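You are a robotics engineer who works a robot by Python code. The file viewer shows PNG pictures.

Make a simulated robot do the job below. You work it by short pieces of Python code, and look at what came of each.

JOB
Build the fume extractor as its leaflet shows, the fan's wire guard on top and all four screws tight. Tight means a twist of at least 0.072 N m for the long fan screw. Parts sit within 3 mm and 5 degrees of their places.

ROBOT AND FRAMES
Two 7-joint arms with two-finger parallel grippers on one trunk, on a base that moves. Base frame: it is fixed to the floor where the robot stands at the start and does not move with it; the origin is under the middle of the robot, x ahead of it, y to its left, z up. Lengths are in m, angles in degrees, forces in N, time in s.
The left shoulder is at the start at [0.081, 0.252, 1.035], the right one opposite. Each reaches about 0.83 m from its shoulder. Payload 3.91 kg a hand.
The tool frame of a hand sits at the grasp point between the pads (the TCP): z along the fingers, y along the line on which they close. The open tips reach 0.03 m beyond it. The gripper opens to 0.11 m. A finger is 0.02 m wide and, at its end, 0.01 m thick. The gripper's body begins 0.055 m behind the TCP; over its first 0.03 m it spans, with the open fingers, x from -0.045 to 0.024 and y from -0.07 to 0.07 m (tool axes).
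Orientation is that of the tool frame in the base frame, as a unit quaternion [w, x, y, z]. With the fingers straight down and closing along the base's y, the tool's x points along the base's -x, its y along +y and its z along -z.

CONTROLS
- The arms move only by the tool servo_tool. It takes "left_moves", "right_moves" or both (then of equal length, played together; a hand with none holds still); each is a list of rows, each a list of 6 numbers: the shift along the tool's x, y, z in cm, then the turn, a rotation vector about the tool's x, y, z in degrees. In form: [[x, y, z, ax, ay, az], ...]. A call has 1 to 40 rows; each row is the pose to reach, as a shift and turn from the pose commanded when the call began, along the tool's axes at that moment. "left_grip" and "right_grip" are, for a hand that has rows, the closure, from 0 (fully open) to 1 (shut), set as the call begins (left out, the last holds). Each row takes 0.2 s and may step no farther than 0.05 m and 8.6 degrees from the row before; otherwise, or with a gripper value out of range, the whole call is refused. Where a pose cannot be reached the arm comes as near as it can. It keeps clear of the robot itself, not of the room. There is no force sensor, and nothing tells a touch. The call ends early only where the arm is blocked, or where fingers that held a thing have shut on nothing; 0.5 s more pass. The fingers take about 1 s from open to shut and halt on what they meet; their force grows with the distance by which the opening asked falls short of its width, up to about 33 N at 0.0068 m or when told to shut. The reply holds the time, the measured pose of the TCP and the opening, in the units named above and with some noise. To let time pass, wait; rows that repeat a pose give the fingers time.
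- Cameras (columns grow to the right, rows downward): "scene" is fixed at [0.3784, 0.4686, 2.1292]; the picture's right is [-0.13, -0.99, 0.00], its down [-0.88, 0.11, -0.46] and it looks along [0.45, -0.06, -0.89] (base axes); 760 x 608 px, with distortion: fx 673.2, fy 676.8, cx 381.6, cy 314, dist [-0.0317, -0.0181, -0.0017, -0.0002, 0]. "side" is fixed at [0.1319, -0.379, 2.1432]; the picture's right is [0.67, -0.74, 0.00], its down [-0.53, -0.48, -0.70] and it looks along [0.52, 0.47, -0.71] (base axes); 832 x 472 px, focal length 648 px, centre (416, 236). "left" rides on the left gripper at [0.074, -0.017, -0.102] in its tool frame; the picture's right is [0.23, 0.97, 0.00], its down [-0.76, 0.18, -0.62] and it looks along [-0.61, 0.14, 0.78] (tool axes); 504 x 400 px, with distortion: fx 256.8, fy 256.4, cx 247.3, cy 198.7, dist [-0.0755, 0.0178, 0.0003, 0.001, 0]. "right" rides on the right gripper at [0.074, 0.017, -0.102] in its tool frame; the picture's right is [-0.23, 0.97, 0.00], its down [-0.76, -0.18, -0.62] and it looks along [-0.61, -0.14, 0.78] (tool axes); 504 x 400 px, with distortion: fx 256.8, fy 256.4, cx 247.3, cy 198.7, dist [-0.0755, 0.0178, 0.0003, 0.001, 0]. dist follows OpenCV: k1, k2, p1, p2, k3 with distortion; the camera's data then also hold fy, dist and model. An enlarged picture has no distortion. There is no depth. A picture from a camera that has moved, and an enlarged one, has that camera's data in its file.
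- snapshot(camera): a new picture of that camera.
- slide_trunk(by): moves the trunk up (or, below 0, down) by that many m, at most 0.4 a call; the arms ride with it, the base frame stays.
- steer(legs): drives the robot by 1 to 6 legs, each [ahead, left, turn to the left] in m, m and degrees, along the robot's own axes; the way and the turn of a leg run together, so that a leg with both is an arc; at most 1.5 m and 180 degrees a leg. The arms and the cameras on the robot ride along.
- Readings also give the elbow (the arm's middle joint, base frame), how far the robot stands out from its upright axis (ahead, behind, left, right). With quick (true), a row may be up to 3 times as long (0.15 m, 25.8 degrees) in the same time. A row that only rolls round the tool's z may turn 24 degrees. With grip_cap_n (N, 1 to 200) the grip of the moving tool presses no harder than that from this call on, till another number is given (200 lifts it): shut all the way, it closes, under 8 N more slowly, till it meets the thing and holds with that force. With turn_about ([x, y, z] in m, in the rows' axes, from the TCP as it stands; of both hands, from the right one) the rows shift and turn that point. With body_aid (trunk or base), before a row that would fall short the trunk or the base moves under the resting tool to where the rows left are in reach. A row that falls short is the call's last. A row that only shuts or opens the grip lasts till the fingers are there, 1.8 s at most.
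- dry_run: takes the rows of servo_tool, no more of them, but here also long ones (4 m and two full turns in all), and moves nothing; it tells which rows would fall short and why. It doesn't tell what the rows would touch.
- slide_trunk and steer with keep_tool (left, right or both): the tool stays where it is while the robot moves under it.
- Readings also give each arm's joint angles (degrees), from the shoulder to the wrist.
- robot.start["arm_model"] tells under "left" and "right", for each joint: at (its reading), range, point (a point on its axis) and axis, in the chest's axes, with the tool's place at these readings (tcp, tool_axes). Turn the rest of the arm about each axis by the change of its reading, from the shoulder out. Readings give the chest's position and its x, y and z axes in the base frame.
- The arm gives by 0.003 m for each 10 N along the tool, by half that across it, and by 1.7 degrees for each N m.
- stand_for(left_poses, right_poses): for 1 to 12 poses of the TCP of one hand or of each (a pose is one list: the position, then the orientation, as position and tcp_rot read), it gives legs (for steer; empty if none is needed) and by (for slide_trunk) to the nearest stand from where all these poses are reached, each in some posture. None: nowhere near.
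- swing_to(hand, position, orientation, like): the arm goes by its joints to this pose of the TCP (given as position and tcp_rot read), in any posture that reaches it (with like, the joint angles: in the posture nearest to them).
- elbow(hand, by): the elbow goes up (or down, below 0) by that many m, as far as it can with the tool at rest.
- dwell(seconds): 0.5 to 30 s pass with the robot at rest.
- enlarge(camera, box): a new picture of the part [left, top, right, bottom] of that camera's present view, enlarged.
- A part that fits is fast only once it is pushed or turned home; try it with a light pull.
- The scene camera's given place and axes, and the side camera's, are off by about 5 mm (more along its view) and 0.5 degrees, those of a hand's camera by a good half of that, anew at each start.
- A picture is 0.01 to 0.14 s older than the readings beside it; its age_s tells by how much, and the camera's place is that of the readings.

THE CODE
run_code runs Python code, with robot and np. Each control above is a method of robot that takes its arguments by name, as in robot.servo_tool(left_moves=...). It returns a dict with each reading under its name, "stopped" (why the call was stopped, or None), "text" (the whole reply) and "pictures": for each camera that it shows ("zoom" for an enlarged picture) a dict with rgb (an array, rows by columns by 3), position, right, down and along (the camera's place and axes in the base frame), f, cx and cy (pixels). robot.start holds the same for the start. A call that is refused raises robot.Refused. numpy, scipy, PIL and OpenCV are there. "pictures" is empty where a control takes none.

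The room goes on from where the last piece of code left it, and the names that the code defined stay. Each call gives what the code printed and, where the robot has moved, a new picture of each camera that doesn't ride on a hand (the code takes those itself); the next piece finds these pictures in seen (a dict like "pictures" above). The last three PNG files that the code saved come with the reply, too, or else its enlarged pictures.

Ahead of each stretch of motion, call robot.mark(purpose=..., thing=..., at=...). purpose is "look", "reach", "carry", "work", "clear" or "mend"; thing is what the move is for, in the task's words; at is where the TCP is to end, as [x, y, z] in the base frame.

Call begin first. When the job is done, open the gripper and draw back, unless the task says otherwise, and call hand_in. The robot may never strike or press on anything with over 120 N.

Request:
begin()

```text
The code runs in /workdir/runs/start0.
clock: 0.0
left_position: [0.3124, 0.5468, 1.0656]
left_tcp_rot: [0.0, 0.0, 1.0, 0.001]
left_opening: 0.1099
left_joint angles: [71.1, 117.2, -17.9, 105.8, 117.5, -104.2, 6.4]
left_elbow: [0.0165, 0.5533, 1.1668]
right_position: [0.3539, -0.0894, 1.15]
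right_tcp_rot: [0.001, -0.001, 1.0, 0.0]
right_opening: 0.1102
right_joint angles: [151.5, 23.9, -64.6, 104.5, -52.7, 115.2, -84.9]
right_elbow: [0.3539, -0.362, 1.1964]
trunk travel left (down, up): [-0.296, 0.218]
robot x, y, heading: [-0.0014, -0.0013, 0.2]
stands out: [0.432, 0.316, 0.628, 0.432]
chest position: [0.0638, 0.0007, 1.0468]
chest axes: [[0.8308, 0.0, -0.5566], [0.0, 1.0, 0.0], [0.5566, 0.0, 0.8308]]
at 0 s; pictures: scene, side
```

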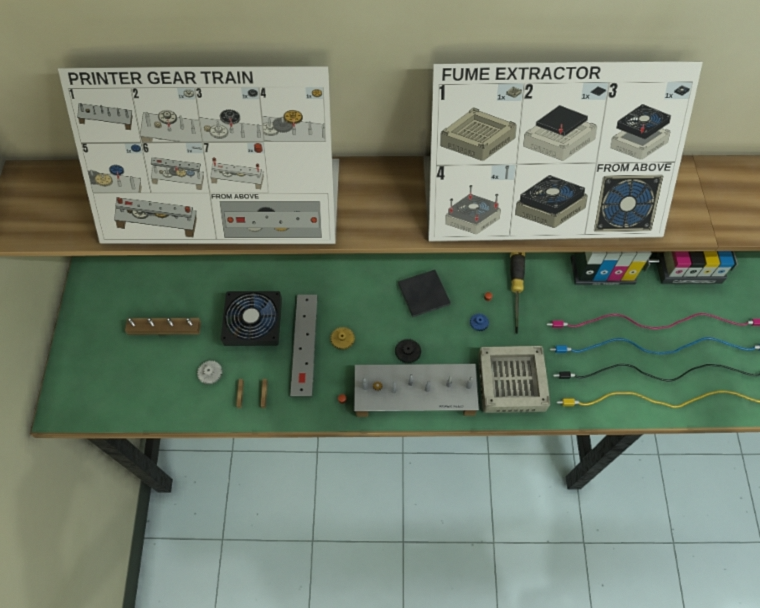

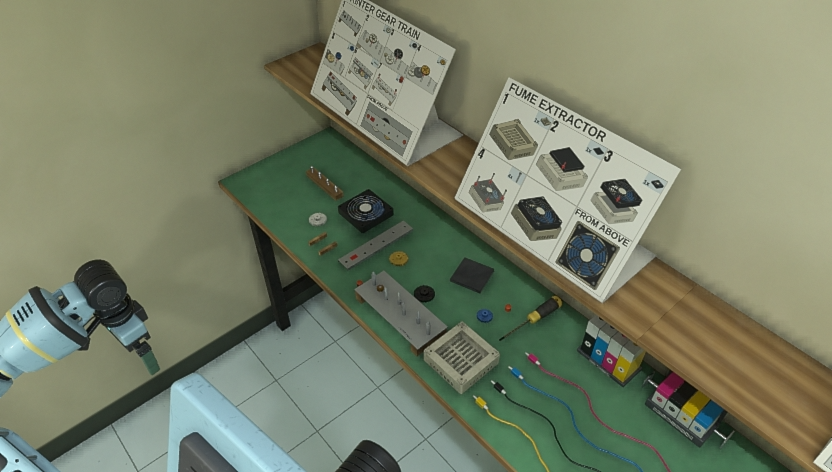

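```python
from PIL import Image
import cv2, json
def save(p,name):
    Image.fromarray(np.asarray(p['rgb']).astype(np.uint8)).save(name)
def enl(cam,box,name):
    r=robot.enlarge(camera=cam,box=box)
    p=r['pictures']['zoom']
    save(p,name)
    return p
p=enl('scene',[425,55,705,245],'a.png')
print({k:v for k,v in p.items() if k!='rgb'},p['rgb'].shape)
p=enl('side',[450,70,690,305],'b.png')
print(robot.start.keys())
print(robot.start['arm_model'])
print(robot.start['text'])
```

```text
{'position': array([0.3784, 0.4686, 2.1292]), 'right': array([-0.1256, -0.9921,  0.    ]), 'down': array([-0.8829,  0.1118, -0.456 ]), 'along': array([ 0.4524, -0.0573, -0.89  ]), 'f': 1798.1, 'cx': -116.2, 'cy': 743.2, 'age_s': 0.045} (607, 760, 3)
dict_keys(['stopped', 'text', 'clock', 'left_position', 'left_tcp_rot', 'left_opening', 'left_joint angles', 'left_elbow', 'right_position', 'right_tcp_rot', 'right_opening', 'right_joint angles', 'right_elbow', 'trunk travel left (down, up)', 'robot x, y, heading', 'stands out', 'chest position', 'chest axes', 'pictures', 'arm_model'])
{'left': {'at': [71.14, 117.21, -17.92, 105.84, 117.45, -104.23, 6.37], 'range': [[-66.0, 170.0], [-23.0, 147.0], [-147.0, 147.0], [2.0, 144.0], [-164.0, 164.0], [-115.0, 115.0], [-172.0, 172.0]], 'point': [[0.02, 0.182, 0.0], [0.02, 0.252, 0.0], [-0.0232, 0.3408, 0.0148], [-0.107, 0.5522, 0.0735], [-0.0497, 0.5685, 0.1573], [0.0889, 0.546, 0.312], [0.1195, 0.5461, 0.2663]], 'axis': [[0.0, -1.0, 0.0], [0.3232, 0.0, 0.9463], [0.4326, -0.8894, -0.1478], [0.7013, 0.435, -0.5647], [-0.6631, 0.1075, -0.7408], [-0.0912, -0.9939, -0.0625], [-0.5571, -0.0011, 0.8304]], 'slides': [False, False, False, False, False, False, False], 'tcp': [0.1947, 0.5462, 0.1542], 'tool_axes': [[-0.8304, -0.0004, -0.5571], [-0.001, 1.0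, 0.0007], [0.5571, 0.0011, -0.8304]]}, 'right': {'at': [151.53, 23.86, -64.65, 104.47, -52.69, 115.16, -84.87], 'range': [[-66.0, 170.0], [-23.0, 147.0], [-147.0, 147.0], [2.0, 144.0], [-164.0, 164.0], [-115.0, 115.0], [-172.0, 172.0]], 'point': [[0.02, -0.182, 0.0], [0.02, -0.252, 0.0], [0.0635, -0.2924, 0.0803], [0.159, -0.3618, 0.2833], [0.1402, -0.2788, 0.3409], [0.0766, -0.0905, 0.4052], [0.1072, -0.0905, 0.3595]], 'axis': [[0.0, -1.0, 0.0], [0.8791, 0.0, -0.4767], [0.4359, -0.4045, 0.8039], [-0.877, -0.3916, 0.2785], [-0.3047, 0.9013, 0.3079], [-0.8271, -0.0901, -0.5548], [0.557, 0.0003, -0.8305]], 'slides': [False, False, False, False, False, False, False], 'tcp': [0.1824, -0.0904, 0.2474], 'tool_axes': [[-0.8305, -0.0007, -0.557], [-0.0008, 1.0, -0.0001], [0.557, 0.0003, -0.8305]]}}
clock: 0.0
left_position: [0.3124, 0.5468, 1.0656]
left_tcp_rot: [0.0, 0.0, 1.0, 0.001]
left_opening: 0.1099
left_joint angles: [71.1, 117.2, -17.9, 105.8, 117.5, -104.2, 6.4]
left_elbow: [0.0165, 0.5533, 1.1668]
right_position: [0.3539, -0.0894, 1.15]
right_tcp_rot: [0.001, -0.001, 1.0, 0.0]
right_opening: 0.1102
right_joint angles: [151.5, 23.9, -64.6, 104.5, -52.7, 115.2, -84.9]
right_elbow: [0.3539, -0.362, 1.1964]
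trunk travel left (down, up): [-0.296, 0.218]
robot x, y, heading: [-0.0014, -0.0013, 0.2]
stands out: [0.432, 0.316, 0.628, 0.432]
chest position: [0.0638, 0.0007, 1.0468]
chest axes: [[0.8308, 0.0, -0.5566], [0.0, 1.0, 0.0], [0.5566, 0.0, 0.8308]]
at 0 s; pictures: a.png, b.png
```

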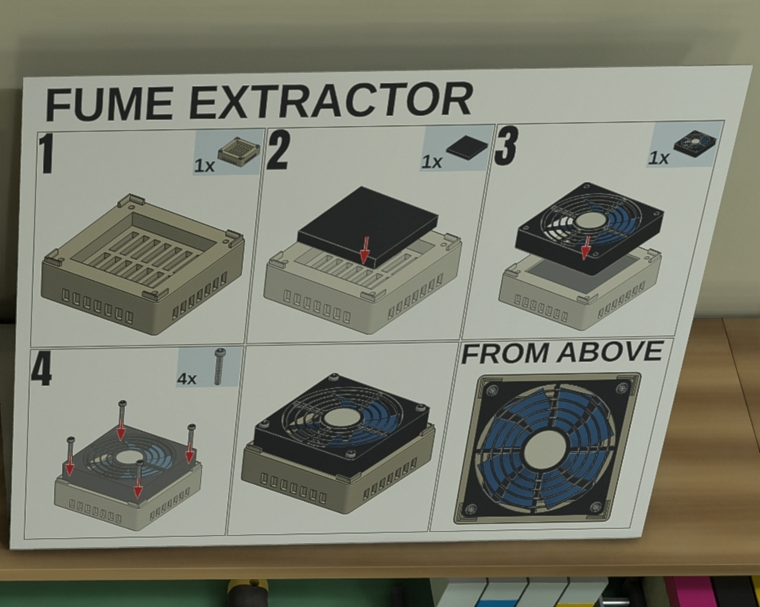

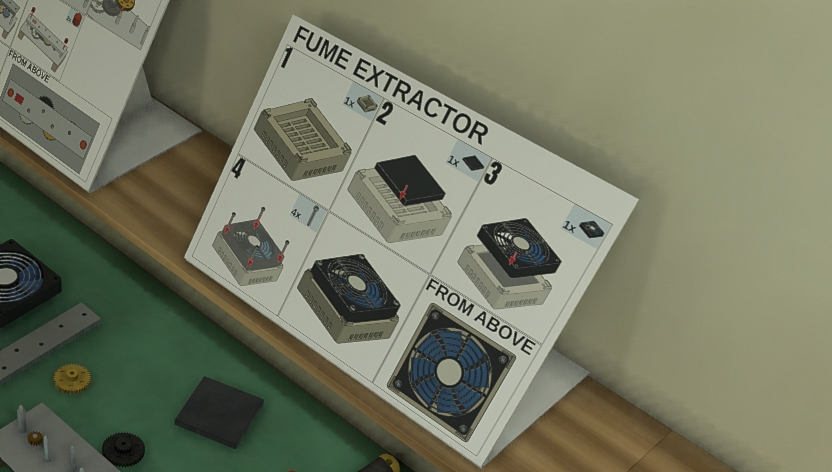

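```python
p=enl('scene',[432,80,562,170],'a.png')
p=enl('scene',[432,155,562,245],'b.png')
p=enl('scene',[572,150,692,245],'c.png')
```

```text
at 0 s; pictures: a.png, b.png, c.png
```

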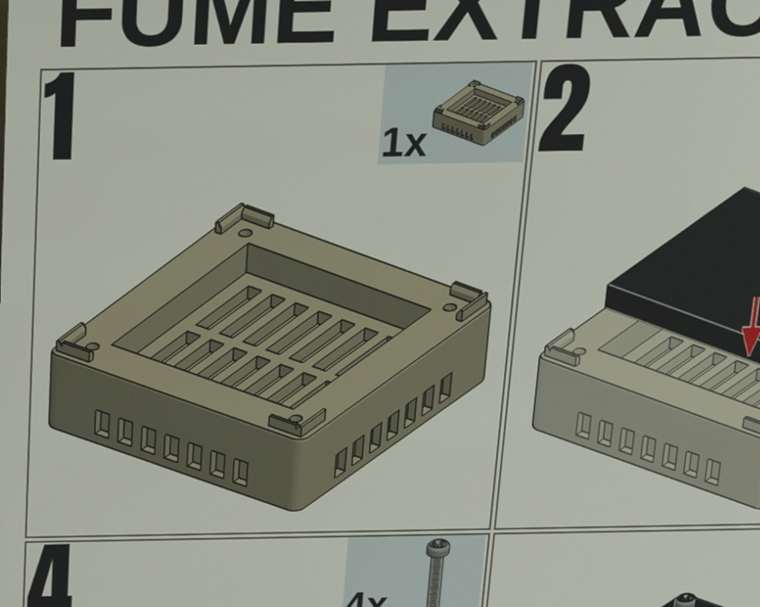

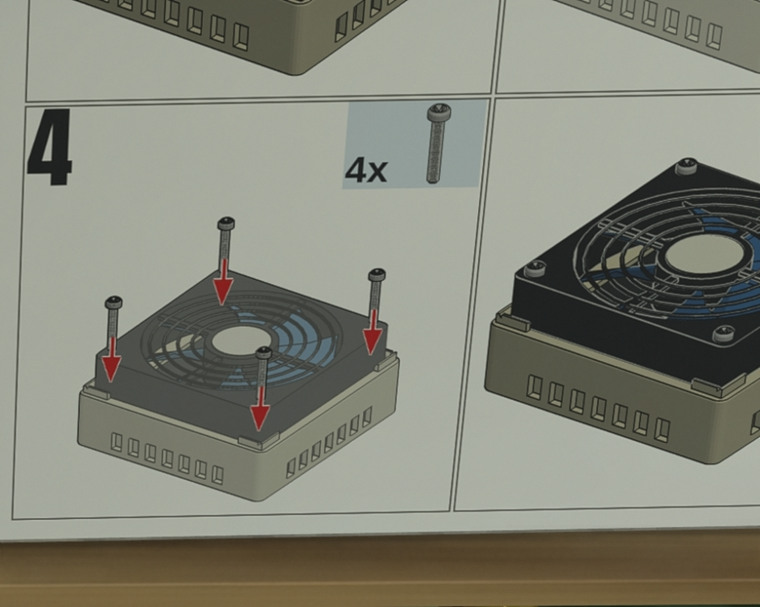

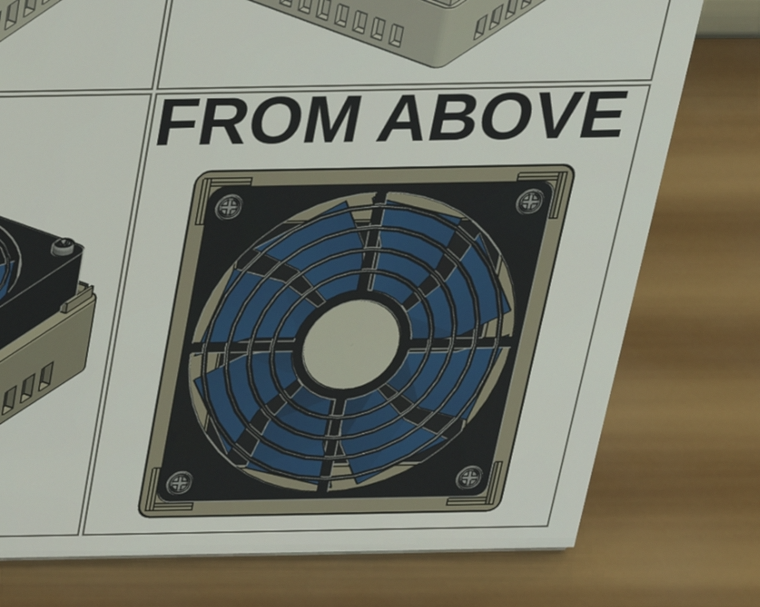

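```python
Z={}
Z['s_h']=enl('scene',[455,330,575,426],'a.png')
Z['s_f']=enl('scene',[190,270,310,366],'b.png')
Z['s_r']=enl('scene',[105,280,225,376],'c.png')
```

```text
at 0 s; pictures: a.png, b.png, c.png
```

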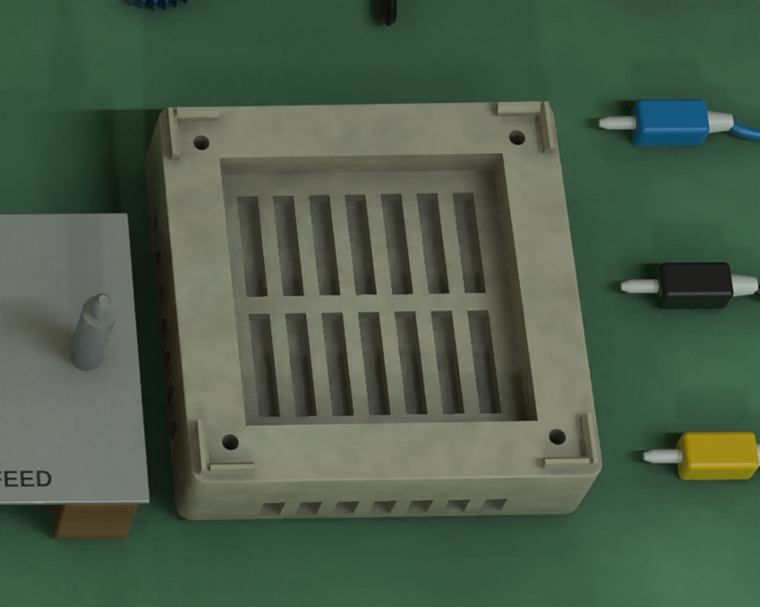

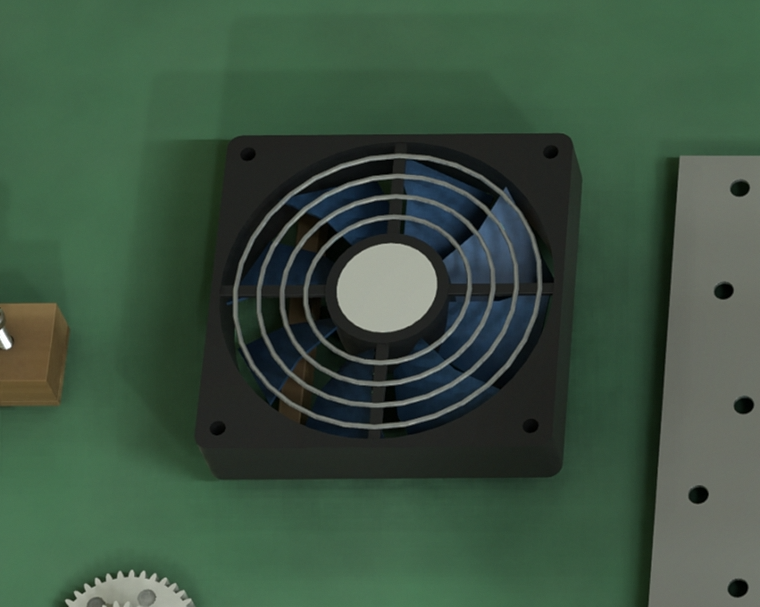

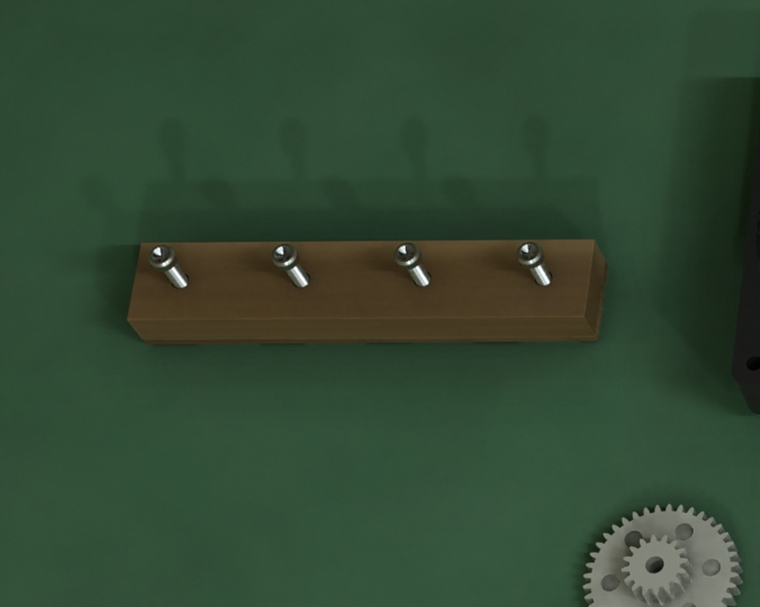

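```python
Z['d_h']=enl('side',[395,315,535,400],'a.png')
Z['d_f']=enl('side',[280,155,420,240],'b.png')
Z['d_d']=enl('side',[440,255,580,345],'c.png')
```

```text
at 0 s; pictures: a.png, b.png, c.png
```

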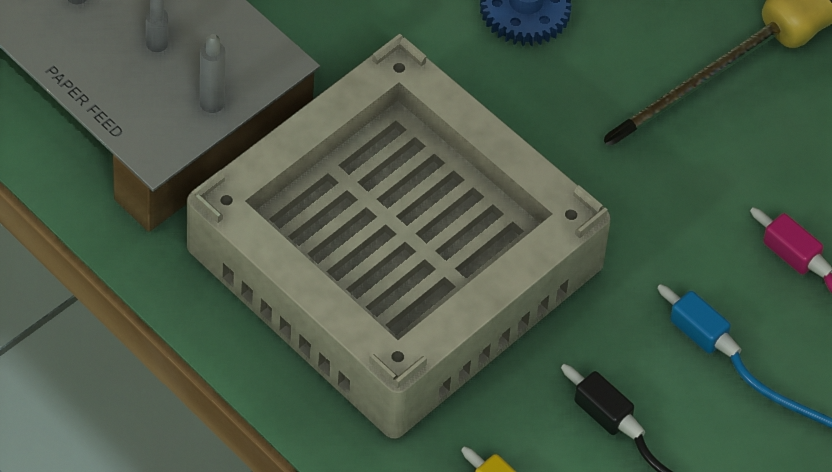

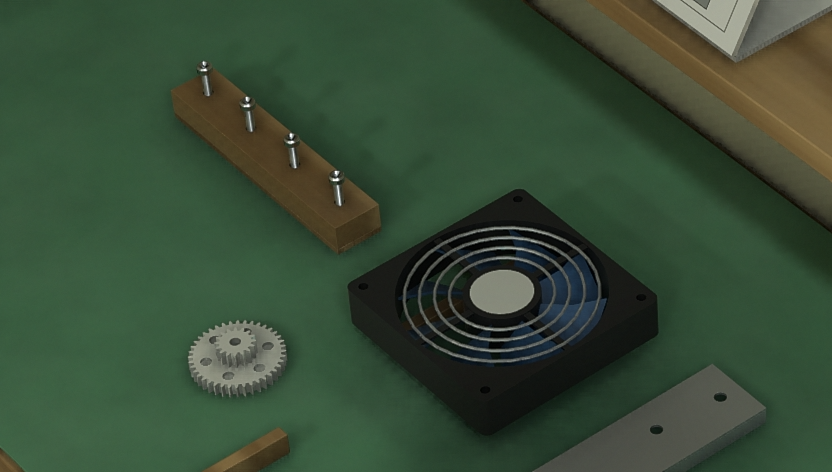

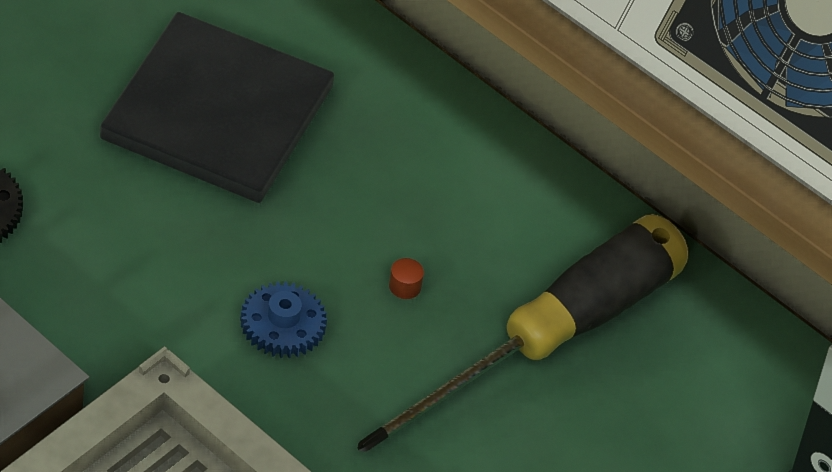

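```python
Z['s_p']=enl('scene',[370,245,490,341],'a.png')
Z['s_d']=enl('scene',[460,245,580,341],'b.png')
Z['s_w']=enl('scene',[190,340,310,436],'c.png')
for k,p in Z.items(): print(k,{a:v for a,v in p.items() if a!='rgb'})
```

```text
s_h {'position': array([0.3784, 0.4686, 2.1292]), 'right': array([-0.1256, -0.9921,  0.    ]), 'down': array([-0.8829,  0.1118, -0.456 ]), 'along': array([ 0.4524, -0.0573, -0.89  ]), 'f': 4234.0, 'cx': -462.0, 'cy': -99.2, 'age_s': 0.045}
s_f {'position': array([0.3784, 0.4686, 2.1292]), 'right': array([-0.1256, -0.9921,  0.    ]), 'down': array([-0.8829,  0.1118, -0.456 ]), 'along': array([ 0.4524, -0.0573, -0.89  ]), 'f': 4242.9, 'cx': 1211.1, 'cy': 277.3, 'age_s': 0.045}
s_r {'position': array([0.3784, 0.4686, 2.1292]), 'right': array([-0.1256, -0.9921,  0.    ]), 'down': array([-0.8829,  0.1118, -0.456 ]), 'along': array([ 0.4524, -0.0573, -0.89  ]), 'f': 4210.7, 'cx': 1740.6, 'cy': 214.2, 'age_s': 0.045}
d_h {'position': array([ 0.1319, -0.379 ,  2.1432]), 'right': array([ 0.6686, -0.7436,  0.    ]), 'down': array([-0.5314, -0.4778, -0.6995]), 'along': array([ 0.5201,  0.4677, -0.7146]), 'f': 3600.6, 'cx': 143.9, 'cy': -438.7, 'age_s': 0.041}
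d_f {'position': array([ 0.1319, -0.379 ,  2.1432]), 'right': array([ 0.6686, -0.7436,  0.    ]), 'down': array([-0.5314, -0.4778, -0.6995]), 'along': array([ 0.5201,  0.4677, -0.7146]), 'f': 3600.6, 'cx': 782.5, 'cy': 449.8, 'age_s': 0.041}
d_d {'position': array([ 0.1319, -0.379 ,  2.1432]), 'right': array([ 0.6686, -0.7436,  0.    ]), 'down': array([-0.5314, -0.4778, -0.6995]), 'along': array([ 0.5201,  0.4677, -0.7146]), 'f': 3400.5, 'cx': -77.0, 'cy': -99.6, 'age_s': 0.041}
s_p {'position': array([0.3784, 0.4686, 2.1292]), 'right': array([-0.1256, -0.9921,  0.    ]), 'down': array([-0.8829,  0.1118, -0.456 ]), 'along': array([ 0.4524, -0.0573, -0.89  ]), 'f': 4260.7, 'cx': 73.3, 'cy': 435.5, 'age_s': 0.045}
s_d {'position': array([0.3784, 0.4686, 2.1292]), 'right': array([-0.1256, -0.9921,  0.    ]), 'down': array([-0.8829,  0.1118, -0.456 ]), 'along': array([ 0.4524, -0.0573, -0.89  ]), 'f': 4240.0, 'cx': -493.9, 'cy': 434.5, 'age_s': 0.045}
s_w {'position': array([0.3784, 0.4686, 2.1292]), 'right': array([-0.1256, -0.9921,  0.    ]), 'down': array([-0.8829,  0.1118, -0.456 ]), 'along': array([ 0.4524, -0.0573, -0.89  ]), 'f': 4234.0, 'cx': 1210.2, 'cy': -161.8, 'age_s': 0.045}
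at 0 s; pictures: a.png, b.png, c.png
```

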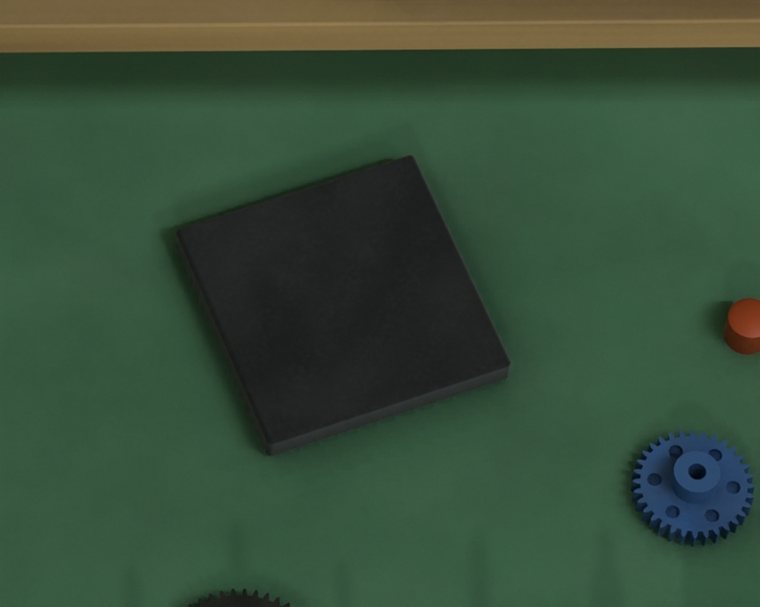

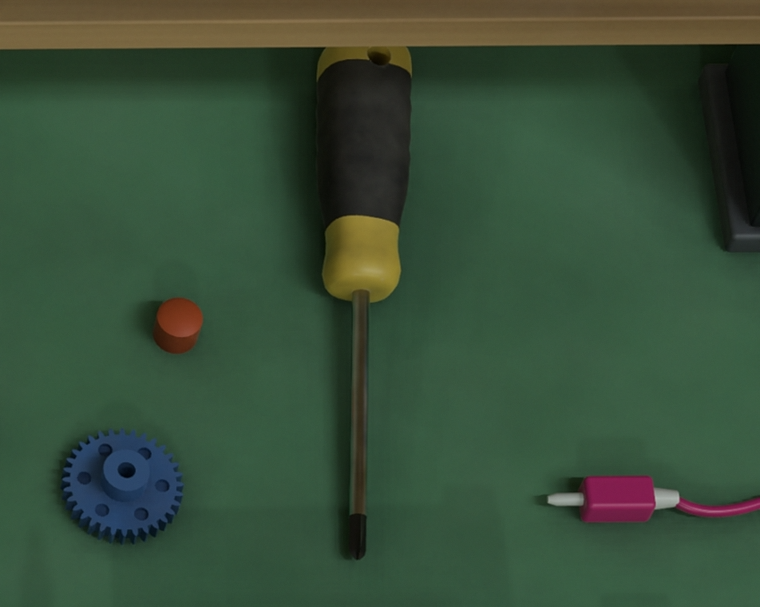

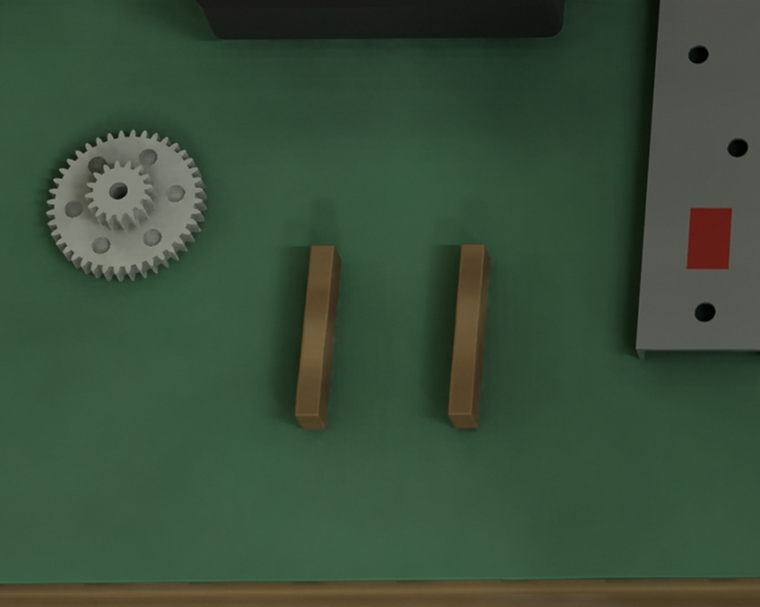

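```python
np.set_printoptions(precision=4,suppress=True,linewidth=150)
def ray(p,u,v):
    fx=p['f'];fy=p.get('fy',fx)
    if p.get('dist') is not None:
        K=np.array([[fx,0,p['cx']],[0,fy,p['cy']],[0,0,1.]])
        xy=cv2.undistortPoints(np.array([[[u,v]]],float),K,np.array(p['dist'],float))[0,0]
    else: xy=[(u-p['cx'])/fx,(v-p['cy'])/fy]
    d=np.array(p['right'])*xy[0]+np.array(p['down'])*xy[1]+np.array(p['along'])
    return np.array(p['position'],float),d/np.linalg.norm(d)
def tri(*obs):
    A=np.zeros((3,3));b=np.zeros(3);R=[]
    for p,u,v in obs:
        o,d=ray(p,u,v);M=np.eye(3)-np.outer(d,d);A+=M;b+=M@o;R.append((M,o))
    X=np.linalg.solve(A,b)
    return X,[round(float(np.linalg.norm(M@(X-o))),4) for M,o in R]
def onz(p,u,v,z):
    o,d=ray(p,u,v);return o+d*(z-o[2])/d[2]
def proj(p,X):
    d=np.array(X,float)-np.array(p['position']);z=d@np.array(p['along'])
    x=d@np.array(p['right'])/z;y=d@np.array(p['down'])/z
    if p.get('dist') is not None:
        k1,k2,p1,p2,k3=p['dist'];r2=x*x+y*y;s=1+k1*r2+k2*r2*r2+k3*r2**3
        x,y=x*s+2*p1*x*y+p2*(r2+2*x*x),y*s+p1*(r2+2*y*y)+2*p2*x*y
    return np.array([p['f']*x+p['cx'],p.get('fy',p['f'])*y+p['cy']]).T
def T(n,a,ua,b,ub): 
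    X,e=tri((Z[a],*ua),(Z[b],*ub));print(n,X,e);return X
T('h hole far-left','s_h',(201,143),'d_h',(399,68))
T('h hole far-right','s_h',(517,138),'d_h',(571,214.5))
T('h hole near-right','s_h',(557.5,437),'d_h',(398,356.5))
T('h hole near-left','s_h',(230.5,442),'d_h',(226,200))
T('pocket fl','s_h',(219,157),'d_h',(399,84))
T('pocket fr','s_h',(503,153),'d_h',(552,214))
T('pocket nr','s_h',(538,420),'d_h',(398,340))
T('pocket nl','s_h',(246,425),'d_h',(245,201))
T('h bottom nr','s_h',(575,512),'d_h',(394,438))
T('fan fl','s_f',(247.5,154),'d_f',(518,198.5))
T('fan fr','s_f',(551,152),'d_f',(641,297))
T('fan nr','s_f',(531,426),'d_f',(485,389.5))
T('fan nl','s_f',(218,428),'d_f',(363,286))
T('fan c','s_f',(387,287.5),'d_f',(502,291.5))
T('fan bottom nr','s_f',(559,474),'d_f',(487,435))
for i,(a,b) in enumerate([((161,255),(204,65)),((284,254),(247,100)),((406,252),(290.5,136)),((529,251),(337,174))]): T('screw%d'%i,'s_r',a,'d_f',b)
for i,(a,b) in enumerate([((180,283),(207.5,93)),((301,282),(251,129)),((423,281),(294.5,165)),((544,280),(340,203))]): T('screwbase%d'%i,'s_r',a,'d_f',b)
T('block top nr','s_r',(584,316),'d_f',(336,229))
T('block bot nr','s_r',(597,340),'d_f',(339,254))
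T('pad a','s_p',(177,231),'d_d',(179,12))
T('pad b','s_p',(412,156),'d_d',(334,73))
T('pad c','s_p',(510,364),'d_d',(260,190))
T('pad d','s_p',(269,445),'d_d',(101,126))
T('pad c bot','s_p',(508,376),'d_d',(260,202))
T('sd tip','s_d',(358,558),'d_d',(358,447))
T('sd neck','s_d',(361,292),'d_d',(520,341))
T('sd hole','s_d',(378,56),'d_d',(661,236))
T('red cap','s_d',(180,317),'d_d',(407,271))
S0=robot.start['pictures']
Z['S']=S0['scene'];Z['D']=S0['side']
T('table corner','S',(31,434),'D',(219,182))
T('leaflet bl','S',(428,241),'D',(455,199))
T('leaflet br','S',(662,237),'D',(603,302))
T('leaflet tl','S',(433,64),'D',(509,78))
T('leaflet tr','S',(703,62),'D',(680,169))
T('leaflet2 br','S',(335,243),'D',(407,164))
T('leg','S',(162,491),'D',(283,329))
```

```text
h hole far-left [0.918  0.1779 0.8416] [0.0023, 0.0023]
h hole far-right [0.9063 0.0737 0.843 ] [0.0025, 0.0025]
h hole near-right [0.8023 0.0848 0.8427] [0.0026, 0.0026]
h hole near-left [0.8138 0.1891 0.8418] [0.0023, 0.0023]
pocket fl [0.9124 0.1729 0.8405] [0.0019, 0.0019]
pocket fr [0.9011 0.0797 0.8434] [0.0022, 0.0022]
pocket nr [0.8086 0.0897 0.8427] [0.0025, 0.0025]
pocket nl [0.8191 0.1829 0.8414] [0.0024, 0.0024]
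h bottom nr [0.7888 0.0742 0.8065] [0.0032, 0.0032]
fan fl [1.127  0.7112 0.8367] [0.0016, 0.0016]
fan fr [1.1138 0.6064 0.8381] [0.0017, 0.0017]
fan nr [1.01   0.6189 0.8373] [0.0018, 0.0018]
fan nl [1.0228 0.7235 0.8363] [0.0016, 0.0016]
fan c [1.0686 0.665  0.8369] [0.0017, 0.0017]
fan bottom nr [1.0033 0.6132 0.8125] [0.0022, 0.0022]
screw0 [1.0901 0.9256 0.8351] [0.0013, 0.0013]
screw1 [1.0846 0.8832 0.8365] [0.0014, 0.0014]
screw2 [1.0795 0.8414 0.8373] [0.0013, 0.0013]
screw3 [1.0754 0.7998 0.8363] [0.0015, 0.0015]
screwbase0 [1.0897 0.9258 0.8146] [0.0014, 0.0014]
screwbase1 [1.0852 0.8841 0.8142] [0.0016, 0.0016]
screwbase2 [1.0794 0.8415 0.8158] [0.0016, 0.0016]
screwbase3 [1.075 0.8   0.815] [0.0017, 0.0017]
block top nr [1.0593 0.7863 0.8146] [0.0015, 0.0015]
block bot nr [1.0591 0.7862 0.7961] [0.0017, 0.0017]
pad a [1.1276 0.3361 0.8113] [0.0024, 0.0024]
pad b [1.147  0.2482 0.8126] [0.0024, 0.0024]
pad c [1.0585 0.2279 0.8134] [0.0024, 0.0024]
pad d [1.0389 0.316  0.8112] [0.0025, 0.0025]
pad c bot [1.0591 0.2276 0.8035] [0.0025, 0.0025]
sd tip [0.9671 0.0978 0.8107] [0.0026, 0.0026]
sd neck [1.0674 0.0753 0.8146] [0.0023, 0.0023]
sd hole [1.1519 0.0539 0.8345] [0.0027, 0.0027]
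red cap [1.065  0.1412 0.8154] [0.0022, 0.0022]
table corner [0.8784 1.1409 0.7831] [0.0019, 0.0019]
leaflet bl [1.0258 0.3031 1.1209] [0.0009, 0.0009]
leaflet br [ 0.9802 -0.1142  1.1271] [0.0028, 0.0028]
leaflet tl [1.1739 0.288  1.3834] [0.0006, 0.0006]
leaflet tr [ 1.124  -0.1279  1.3905] [0.0005, 0.0005]
leaflet2 br [1.0389 0.4678 1.1272] [0.0015, 0.0015]
leg [ 0.9509  1.111  -0.0554] [0.0085, 0.0085]
at 0 s; pictures: none, as the robot has not moved
```

```python
r=robot.snapshot(camera='left');print(r['text']);print({k:v for k,v in r.items() if k not in('pictures','text')})
pl=r['pictures']['left'];print({k:v for k,v in pl.items() if k!='rgb'})
pr=robot.snapshot(camera='right')['pictures']['right']
Image.fromarray(np.hstack([pl['rgb'],pr['rgb']]).astype(np.uint8)).save('a.png')
Z['d_arm']=enl('side',[0,240,260,400],'b.png')
Z['d_shelf']=enl('side',[230,30,400,140],'c.png')
print({k:v for k,v in Z['S'].items() if k!='rgb'})
```

```text
taken
{'stopped': None, 'taken': ''}
{'position': array([0.2385, 0.5285, 1.1696]), 'right': array([-0.2276,  0.9738,  0.0014]), 'down': array([0.7608, 0.1769, 0.6244]), 'along': array([ 0.6078,  0.1432, -0.7811]), 'f': 256.8, 'cx': 247.3, 'cy': 198.7, 'fy': 256.4, 'dist': array([-0.0755,  0.0178,  0.0003,  0.001 ,  0.    ]), 'model': 'radial', 'age_s': 0.027}
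{'position': array([0.3784, 0.4686, 2.1292]), 'right': array([-0.1256, -0.9921,  0.    ]), 'down': array([-0.8829,  0.1118, -0.456 ]), 'along': array([ 0.4524, -0.0573, -0.89  ]), 'f': 673.2, 'cx': 381.6, 'cy': 314.0, 'fy': 676.8, 'dist': array([-0.0317, -0.0181, -0.0017, -0.0002,  0.    ]), 'model': 'radial', 'age_s': 0.045}
at 0 s; pictures: a.png, b.png, c.png
```

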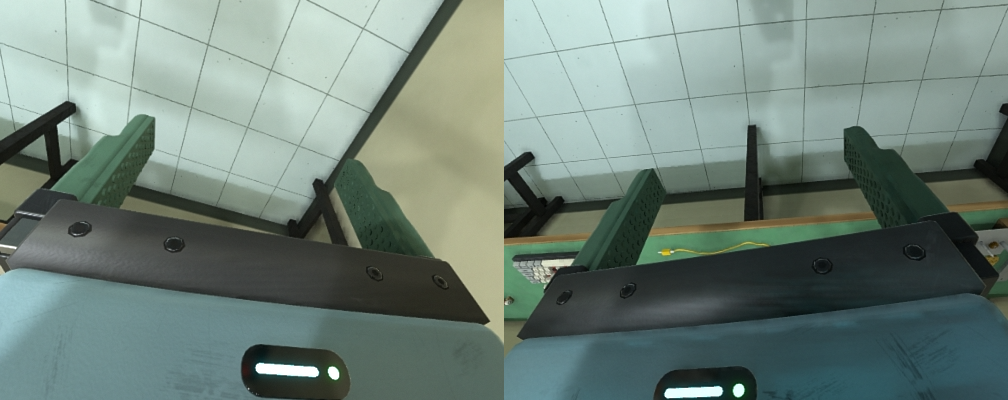

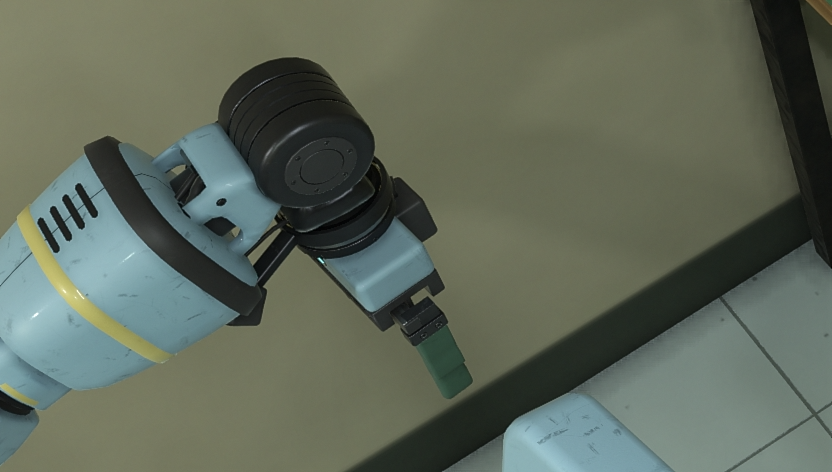

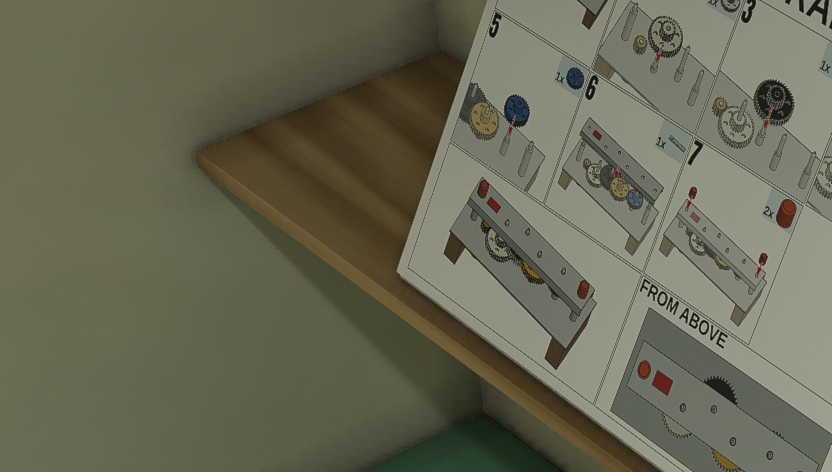

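```python
def plane(p,a,b):
    o,d1=ray(p,*a);o,d2=ray(p,*b);n=np.cross(d1,d2);n/=np.linalg.norm(n);return o,n
def onplane(p,u,v,pl):
    o,d=ray(p,u,v);return o+d*((pl[0]-o)@pl[1])/(d@pl[1])
top=plane(Z['s_p'],(0,25),(760,20));bot=plane(Z['s_p'],(0,52),(760,47))
for uv in [(197,152),(600,430)]: print('shelf top',onplane(Z['d_shelf'],*uv,top))
for uv in [(198,167),(620,470)]: print('shelf bot',onplane(Z['d_shelf'],*uv,bot))
for uv in [(445,0),(832,275)]: print('shelf bot',onplane(Z['d_d'],*uv,bot))
for uv in [(0,582),(760,578)]: print('table edge',onz(Z['s_w'],*uv,0.8))
for uv in [(33,433),(400,432),(755,427)]: print('table edge',onz(Z['S'],*uv,0.8))
for uv in [(162,491),(575,488),(137,607),(160,440)]: print('floor',onz(Z['S'],*uv,0.0))
for uv in [(283,329),(10,471),(150,385),(320,292)]: print('floorD',onz(Z['D'],*uv,0.0))
print('back corner',onz(Z['d_shelf'],484,412,0.8))
for uv in [(72,105),(320,182),(445,0),(345,165)]: print('floorL',onz(pl,*uv,0.0))
for uv in [(247,127),(27,158),(500,108)]: print('floorR',onz(pr,*uv,0.0))
Z['l_f1']=enl('left',[60,95,200,206],'a.png')
Z['l_f2']=enl('left',[310,145,450,256],'b.png')
Z['d_scr']=enl('side',[315,170,351,192],'c.png')
```

```text
shelf top [1.1188 1.127  1.1024]
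shelf top [0.9932 0.5854 1.1974]
shelf bot [1.1143 1.1224 1.0943]
shelf bot [1.0144 0.5945 1.1528]
shelf bot [0.9695 0.0894 1.1292]
shelf bot [ 0.9215 -0.1123  1.1669]
table edge [0.8349 0.8055 0.8   ]
table edge [0.8054 0.5614 0.8   ]
table edge [0.8719 1.1288 0.8   ]
table edge [0.7824 0.3796 0.8   ]
table edge [ 0.6968 -0.3508  0.8   ]
floor [0.9282 1.0968 0.    ]
floor [ 0.7743 -0.1971  0.    ]
floor [0.5944 1.1662 0.    ]
floor [1.0954 1.106  0.    ]
floorD [0.9386 1.0719 0.    ]
floorD [-0.0699  1.3038  0.    ]
floorD [0.4348 1.2442 0.    ]
floorD [1.1695 1.1047 0.    ]
back corner [1.3094 1.0779 0.8   ]
floorL [ 0.788 -0.182  0.   ]
floorL [0.9405 1.1104 0.    ]
floorL [0.0462 1.248  0.    ]
floorL [0.8061 1.1979 0.    ]
floorR [ 0.7955 -0.1941  0.    ]
floorR [ 0.6671 -1.479   0.    ]
floorR [0.9687 1.0965 0.    ]
at 0 s; pictures: a.png, b.png, c.png
```

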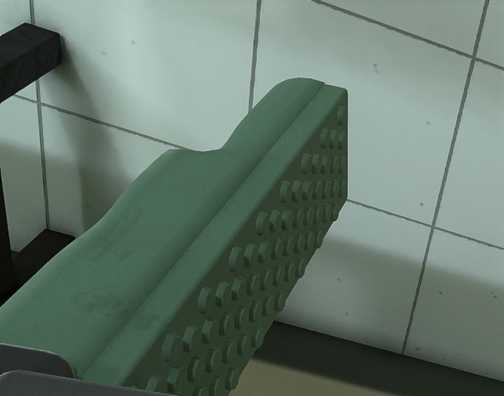

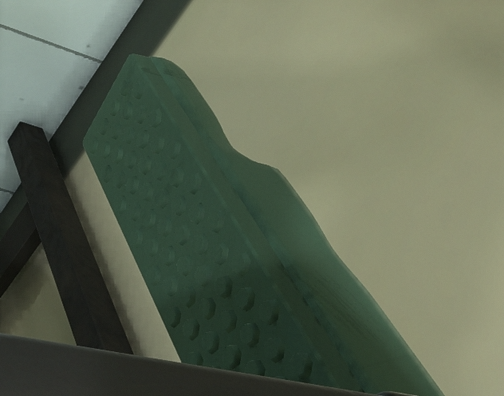

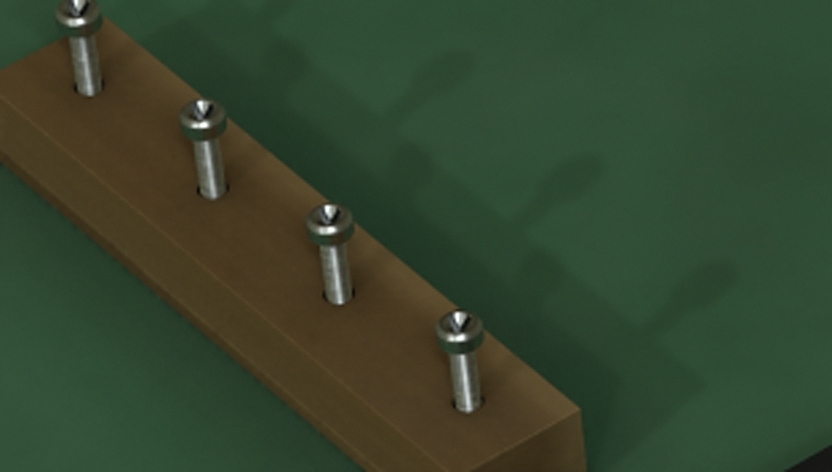

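```python
from scipy.spatial.transform import Rotation as Rot, Slerp
from scipy.optimize import least_squares
AM=robot.start['arm_model']
def q2R(q): return Rot.from_quat([q[1],q[2],q[3],q[0]]).as_matrix()
def R2q(R):
    q=Rot.from_matrix(R).as_quat();return [float(q[3]),float(q[0]),float(q[1]),float(q[2])]
def rv(a,deg): 
    a=np.array(a,float);return cv2.Rodrigues(a/np.linalg.norm(a)*np.radians(deg))[0]
def fk(h,q):
    m=AM[h];R=np.eye(3);t=np.zeros(3);pts=[];axs=[]
    for i in range(7):
        p=np.array(m['point'][i]);a=np.array(m['axis'][i])
        pts.append(R@p+t);axs.append(R@a)
        Ri=rv(a,q[i]-m['at'][i]);t=R@(p-Ri@p)+t;R=R@Ri
    return R@np.array(m['tcp'])+t,R@np.array(m['tool_axes']).T,np.array(pts),np.array(axs)
def chest(r): return np.array(r['chest position']),np.array(r['chest axes']).T
def fkw(h,q,ch):
    p,R,pts,axs=fk(h,q);return ch[0]+ch[1]@p,ch[1]@R,ch[0]+pts@ch[1].T,axs@ch[1].T
st=robot.start
for h in('left','right'):
    p,R,pts,axs=fkw(h,st[h+'_joint angles'],chest(st));print(p,R2q(R));print(pts)
    print('zero',fk(h,[0]*7))
TH=-6.75
B=rv([0,0,1],TH)   # bench->base
def W(u,v,z): return B@np.array([u,v,z])
def Bn(p): return B.T@np.array(p)
p,R,pts,axs=fkw('left',st['left_joint angles'],chest(st))
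im=Z['d_arm']['rgb'].copy()
for X in list(pts)+[p,p+R[:,2]*.03]: cv2.circle(im,tuple(int(x) for x in proj(Z['d_arm'],X)),3,(255,0,0),-1)
for s in(-.04,.04):
  for a in range(0,360,10):
    X=pts[5]+axs[5]*s+rv(axs[5],a)@R[:,2]*.04
    cv2.circle(im,tuple(int(x) for x in proj(Z['d_arm'],X)),1,(0,255,0),-1)
Image.fromarray(im).save('a.png')
for z in (1.10,1.11,1.12,1.13): print(z,Bn(onz(Z['s_p'],0,25,z)),Bn(onz(Z['s_p'],0,52,z-.018)),Bn(onz(Z['d_shelf'],197,152,z)),Bn(onz(Z['d_shelf'],440,50,z)),Bn(onz(Z['S'],380,157,z)))
print(Bn(onz(Z['d_shelf'],484,412,0.8)),Bn(onz(Z['D'],219,182,0.8)))
```

```text
[0.3116 0.5468 1.0665] [0.000490245385959766, -0.000548422551580041, 0.9999997294359059, -4.503522011535671e-06]
[[0.0804 0.1827 1.0357]
 [0.0804 0.2527 1.0357]
 [0.0528 0.3415 1.072 ]
 [0.0159 0.5529 1.1674]
 [0.1102 0.5693 1.2051]
 [0.3114 0.5468 1.2565]
 [0.3115 0.5469 1.2015]]
zero (array([ 0.0198,  0.2519, -0.83  ]), array([[-1.    , -0.    ,  0.0001],
       [ 0.    ,  1.    ,  0.0001],
       [-0.0001,  0.0001, -1.    ]]), array([[ 0.02  ,  0.182 ,  0.    ],
       [ 0.02  ,  0.252 ,  0.    ],
       [ 0.02  ,  0.252 , -0.0999],
       [ 0.05  ,  0.2519, -0.3328],
       [ 0.0199,  0.252 , -0.4311],
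       [ 0.0199,  0.2519, -0.64  ],
       [ 0.0198,  0.252 , -0.695 ]]), array([[ 0.    , -1.    ,  0.    ],
       [ 1.    ,  0.    ,  0.0001],
       [-0.0001,  0.0001,  1.    ],
       [-0.    , -1.    ,  0.0001],
       [-0.0001,  0.    ,  1.    ],
       [-0.    , -1.    , -0.0001],
       [-0.0001, -0.0001,  1.    ]]))
[ 0.353  -0.09    1.1509] [0.0003772331907427168, -0.0006441796913491745, 0.9999997032665218, 0.00019024855737227744]
[[ 0.0804 -0.1813  1.0357]
 [ 0.0804 -0.2513  1.0357]
 [ 0.1612 -0.2918  1.0781]
 [ 0.3536 -0.3613  1.1935]
 [ 0.37   -0.2784  1.2519]
 [ 0.3529 -0.0901  1.3408]
 [ 0.3529 -0.0901  1.2858]]
zero (array([ 0.0201, -0.252 , -0.8299]), array([[-1.    ,  0.    ,  0.0001],
       [ 0.    ,  1.    , -0.0001],
       [-0.0001, -0.    , -1.    ]]), array([[ 0.02  , -0.182 ,  0.    ],
       [ 0.02  , -0.252 ,  0.    ],
       [ 0.02  , -0.252 , -0.0999],
       [ 0.0501, -0.252 , -0.3328],
       [ 0.02  , -0.252 , -0.431 ],
       [ 0.0201, -0.252 , -0.6399],
       [ 0.0201, -0.252 , -0.6949]]), array([[ 0.    , -1.    ,  0.    ],
       [-1.    ,  0.    , -0.    ],
       [ 0.    , -0.    , -0.9999],
       [-0.0001, -1.    ,  0.    ],
       [ 0.0001, -0.    , -1.    ],
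       [-0.    , -1.    ,  0.0001],
       [ 0.0001, -0.0001, -1.    ]]))
1.1 [0.9799 0.5254 1.1   ] [0.9822 0.5256 1.082 ] [0.9804 1.2544 1.1   ] [1.1926 1.2581 1.1   ] [1.1903 0.5058 1.1   ]
1.11 [0.9735 0.5252 1.11  ] [0.9758 0.5255 1.092 ] [0.9727 1.239  1.11  ] [1.1829 1.2426 1.11  ] [1.1819 0.5059 1.11  ]
1.12 [0.9671 0.5251 1.12  ] [0.9695 0.5253 1.102 ] [0.965  1.2235 1.12  ] [1.1731 1.227  1.12  ] [1.1734 0.5059 1.12  ]
1.13 [0.9607 0.5249 1.13  ] [0.9632 0.5252 1.112 ] [0.9573 1.208  1.13  ] [1.1634 1.2115 1.13  ] [1.165  0.5059 1.13  ]
[1.1736 1.2243 0.8   ] [0.7332 1.2165 0.8   ]
at 0 s; pictures: a.png
```

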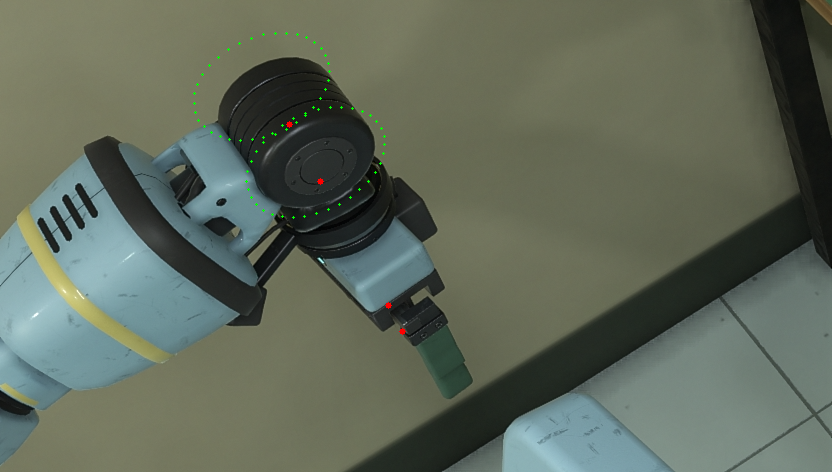

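```python
R0=np.array([[-1,0,0],[0,1,0],[0,0,-1.]])
def ori(yaw,tilt):
    # bench-frame yaw of the direction the camera looks; tilt = fingers lean forward that way
    return B@rv([0,0,1],yaw)@rv([0,1,0],-tilt)@R0
def tcp(tip,R,d=0.03): return np.array(tip)-R[:,2]*d
def chest_at(u,v,hd=0,dz=0):
    Rb=B@rv([0,0,1],hd);c=chest(st)
    return W(u,v,dz)+Rb@c[0],Rb@c[1]
def ik(h,p,R,ch,q0,wq=1e-4,wl=0.02):
    rg=np.array(AM[h]['range']);q0=np.clip(q0,rg[:,0]+.5,rg[:,1]-.5)
    def f(q):
        P,RR,pts,_=fkw(h,q,ch)
        m=np.maximum(0,15-np.minimum(q-rg[:,0],rg[:,1]-q))/15
        return np.r_[(P-p)*30,cv2.Rodrigues(RR@R.T)[0].ravel()*6,wq*(q-q0),wl*m]
    s=least_squares(f,q0,bounds=(rg[:,0],rg[:,1]),max_nfev=60)
    return s.x,np.linalg.norm(s.fun[:6])/30
def show(h,n,p,R,ch,q):
    q,e=ik(h,p,R,ch,q);pts=fkw(h,q,ch)[2]
    print(h,n,np.round(q),'err %.4f'%e,'elbow',Bn(pts[3]).round(2),'wrist',Bn(pts[5]).round(3));return q
for (u,v) in[(0.42,0.50)]:
    ch=chest_at(u,v)
    q=np.array(st['right_joint angles'])
    RP=[]
    for n,t,R in[('pad',W(1.052,.4085,.808),ori(19.5,20)),('padplace',W(.8386,.2315,.848),ori(0.6,20)),('fan',W(.983,.716,.822),ori(90,15)),('fanmid',W(.86,.55,.92),ori(90,15)),('fanplace',W(.8386,.1615,.853),ori(90,15)),('t1',W(.89,.284,.87),ori(0,0)),('t2',W(.786,.179,.87),ori(0,0))]:
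        q=show('right',n,tcp(t,R),R,ch,q);RP.append(list(tcp(t,R))+R2q(R))
    q=np.array(st['left_joint angles']);LP=[]
    for n,t,R in[('fan',W(.983,.856,.822),ori(-90,15)),('fanmid',W(.86,.69,.92),ori(-90,15)),('fanplace',W(.8386,.3015,.853),ori(-90,15)),('s0',W(.974,1.047,.828),ori(20,22)),('h1',W(.89,.179,.87),ori(-30,22)),('h2',W(.786,.179,.87),ori(-30,22))]:
        q=show('left',n,tcp(t,R),R,ch,q);LP.append(list(tcp(t,R))+R2q(R))
r=robot.stand_for(left_poses=[[float(x) for x in p] for p in LP],right_poses=[[float(x) for x in p] for p in RP]);print(r)
```

```text
right pad [ 117.   26.  -84.   89. -110.   78. -137.] err 0.0000 elbow [0.81 0.13 1.  ] wrist [0.981 0.383 1.015]
right padplace [ 119.   70.  -80.  142. -106.   88. -108.] err 0.0000 elbow [ 0.64 -0.05  1.03] wrist [0.763 0.231 1.055]
right fan [ 133.  -12. -104.   70.  -90.   57. -172.] err 0.0754 elbow [0.82 0.35 1.08] wrist [0.901 0.638 1.02 ]
right fanmid [ 122.   13.  -71.  106.  -90.   94. -172.] err 0.0206 elbow [0.83 0.2  1.03] wrist [0.842 0.495 1.133]
right fanplace [ 170.   62. -144.  142. -106.   63. -172.] err 0.1274 elbow [ 0.64 -0.04  1.14] wrist [0.764 0.22  1.027]
right t1 [ 155.   45. -119.  115.  -72.   76. -118.] err 0.0000 elbow [0.72 0.03 1.16] wrist [0.89  0.284 1.09 ]
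right t2 [ 155.   76. -112.  135.  -79.   90. -122.] err 0.0000 elbow [ 0.6  -0.07  1.08] wrist [0.786 0.179 1.09 ]
left fan [-30. 126.  50.  86. 121. -68. -70.] err 0.0000 elbow [0.7  1.01 1.11] wrist [0.983 0.913 1.035]
left fanmid [-20. 127.  64. 120. 118. -70. -31.] err 0.0000 elbow [0.69 1.   1.16] wrist [0.86  0.747 1.133]
left fanplace [-60. 147.  90. 124.  82. -45.   3.] err 0.1898 elbow [0.8  0.91 1.02] wrist [0.819 0.601 1.017]
left s0 [-25. 103.  52.  95.  82. -65.  40.] err 0.0000 elbow [0.59 1.07 1.07] wrist [0.897 1.019 1.032]
left h1 [-62. 147.  90. 125.  59. -38.  66.] err 0.3036 elbow [0.79 0.91 1.01] wrist [0.816 0.601 1.005]
left h2 [-63. 147.  90. 133.  57. -40.  74.] err 0.3041 elbow [0.79 0.91 1.  ] wrist [0.769 0.601 1.003]
{'stopped': None, 'text': 'legs: None\nby: None', 'legs': None, 'by': None, 'pictures': {}}
at 0 s; pictures: scene, side
```

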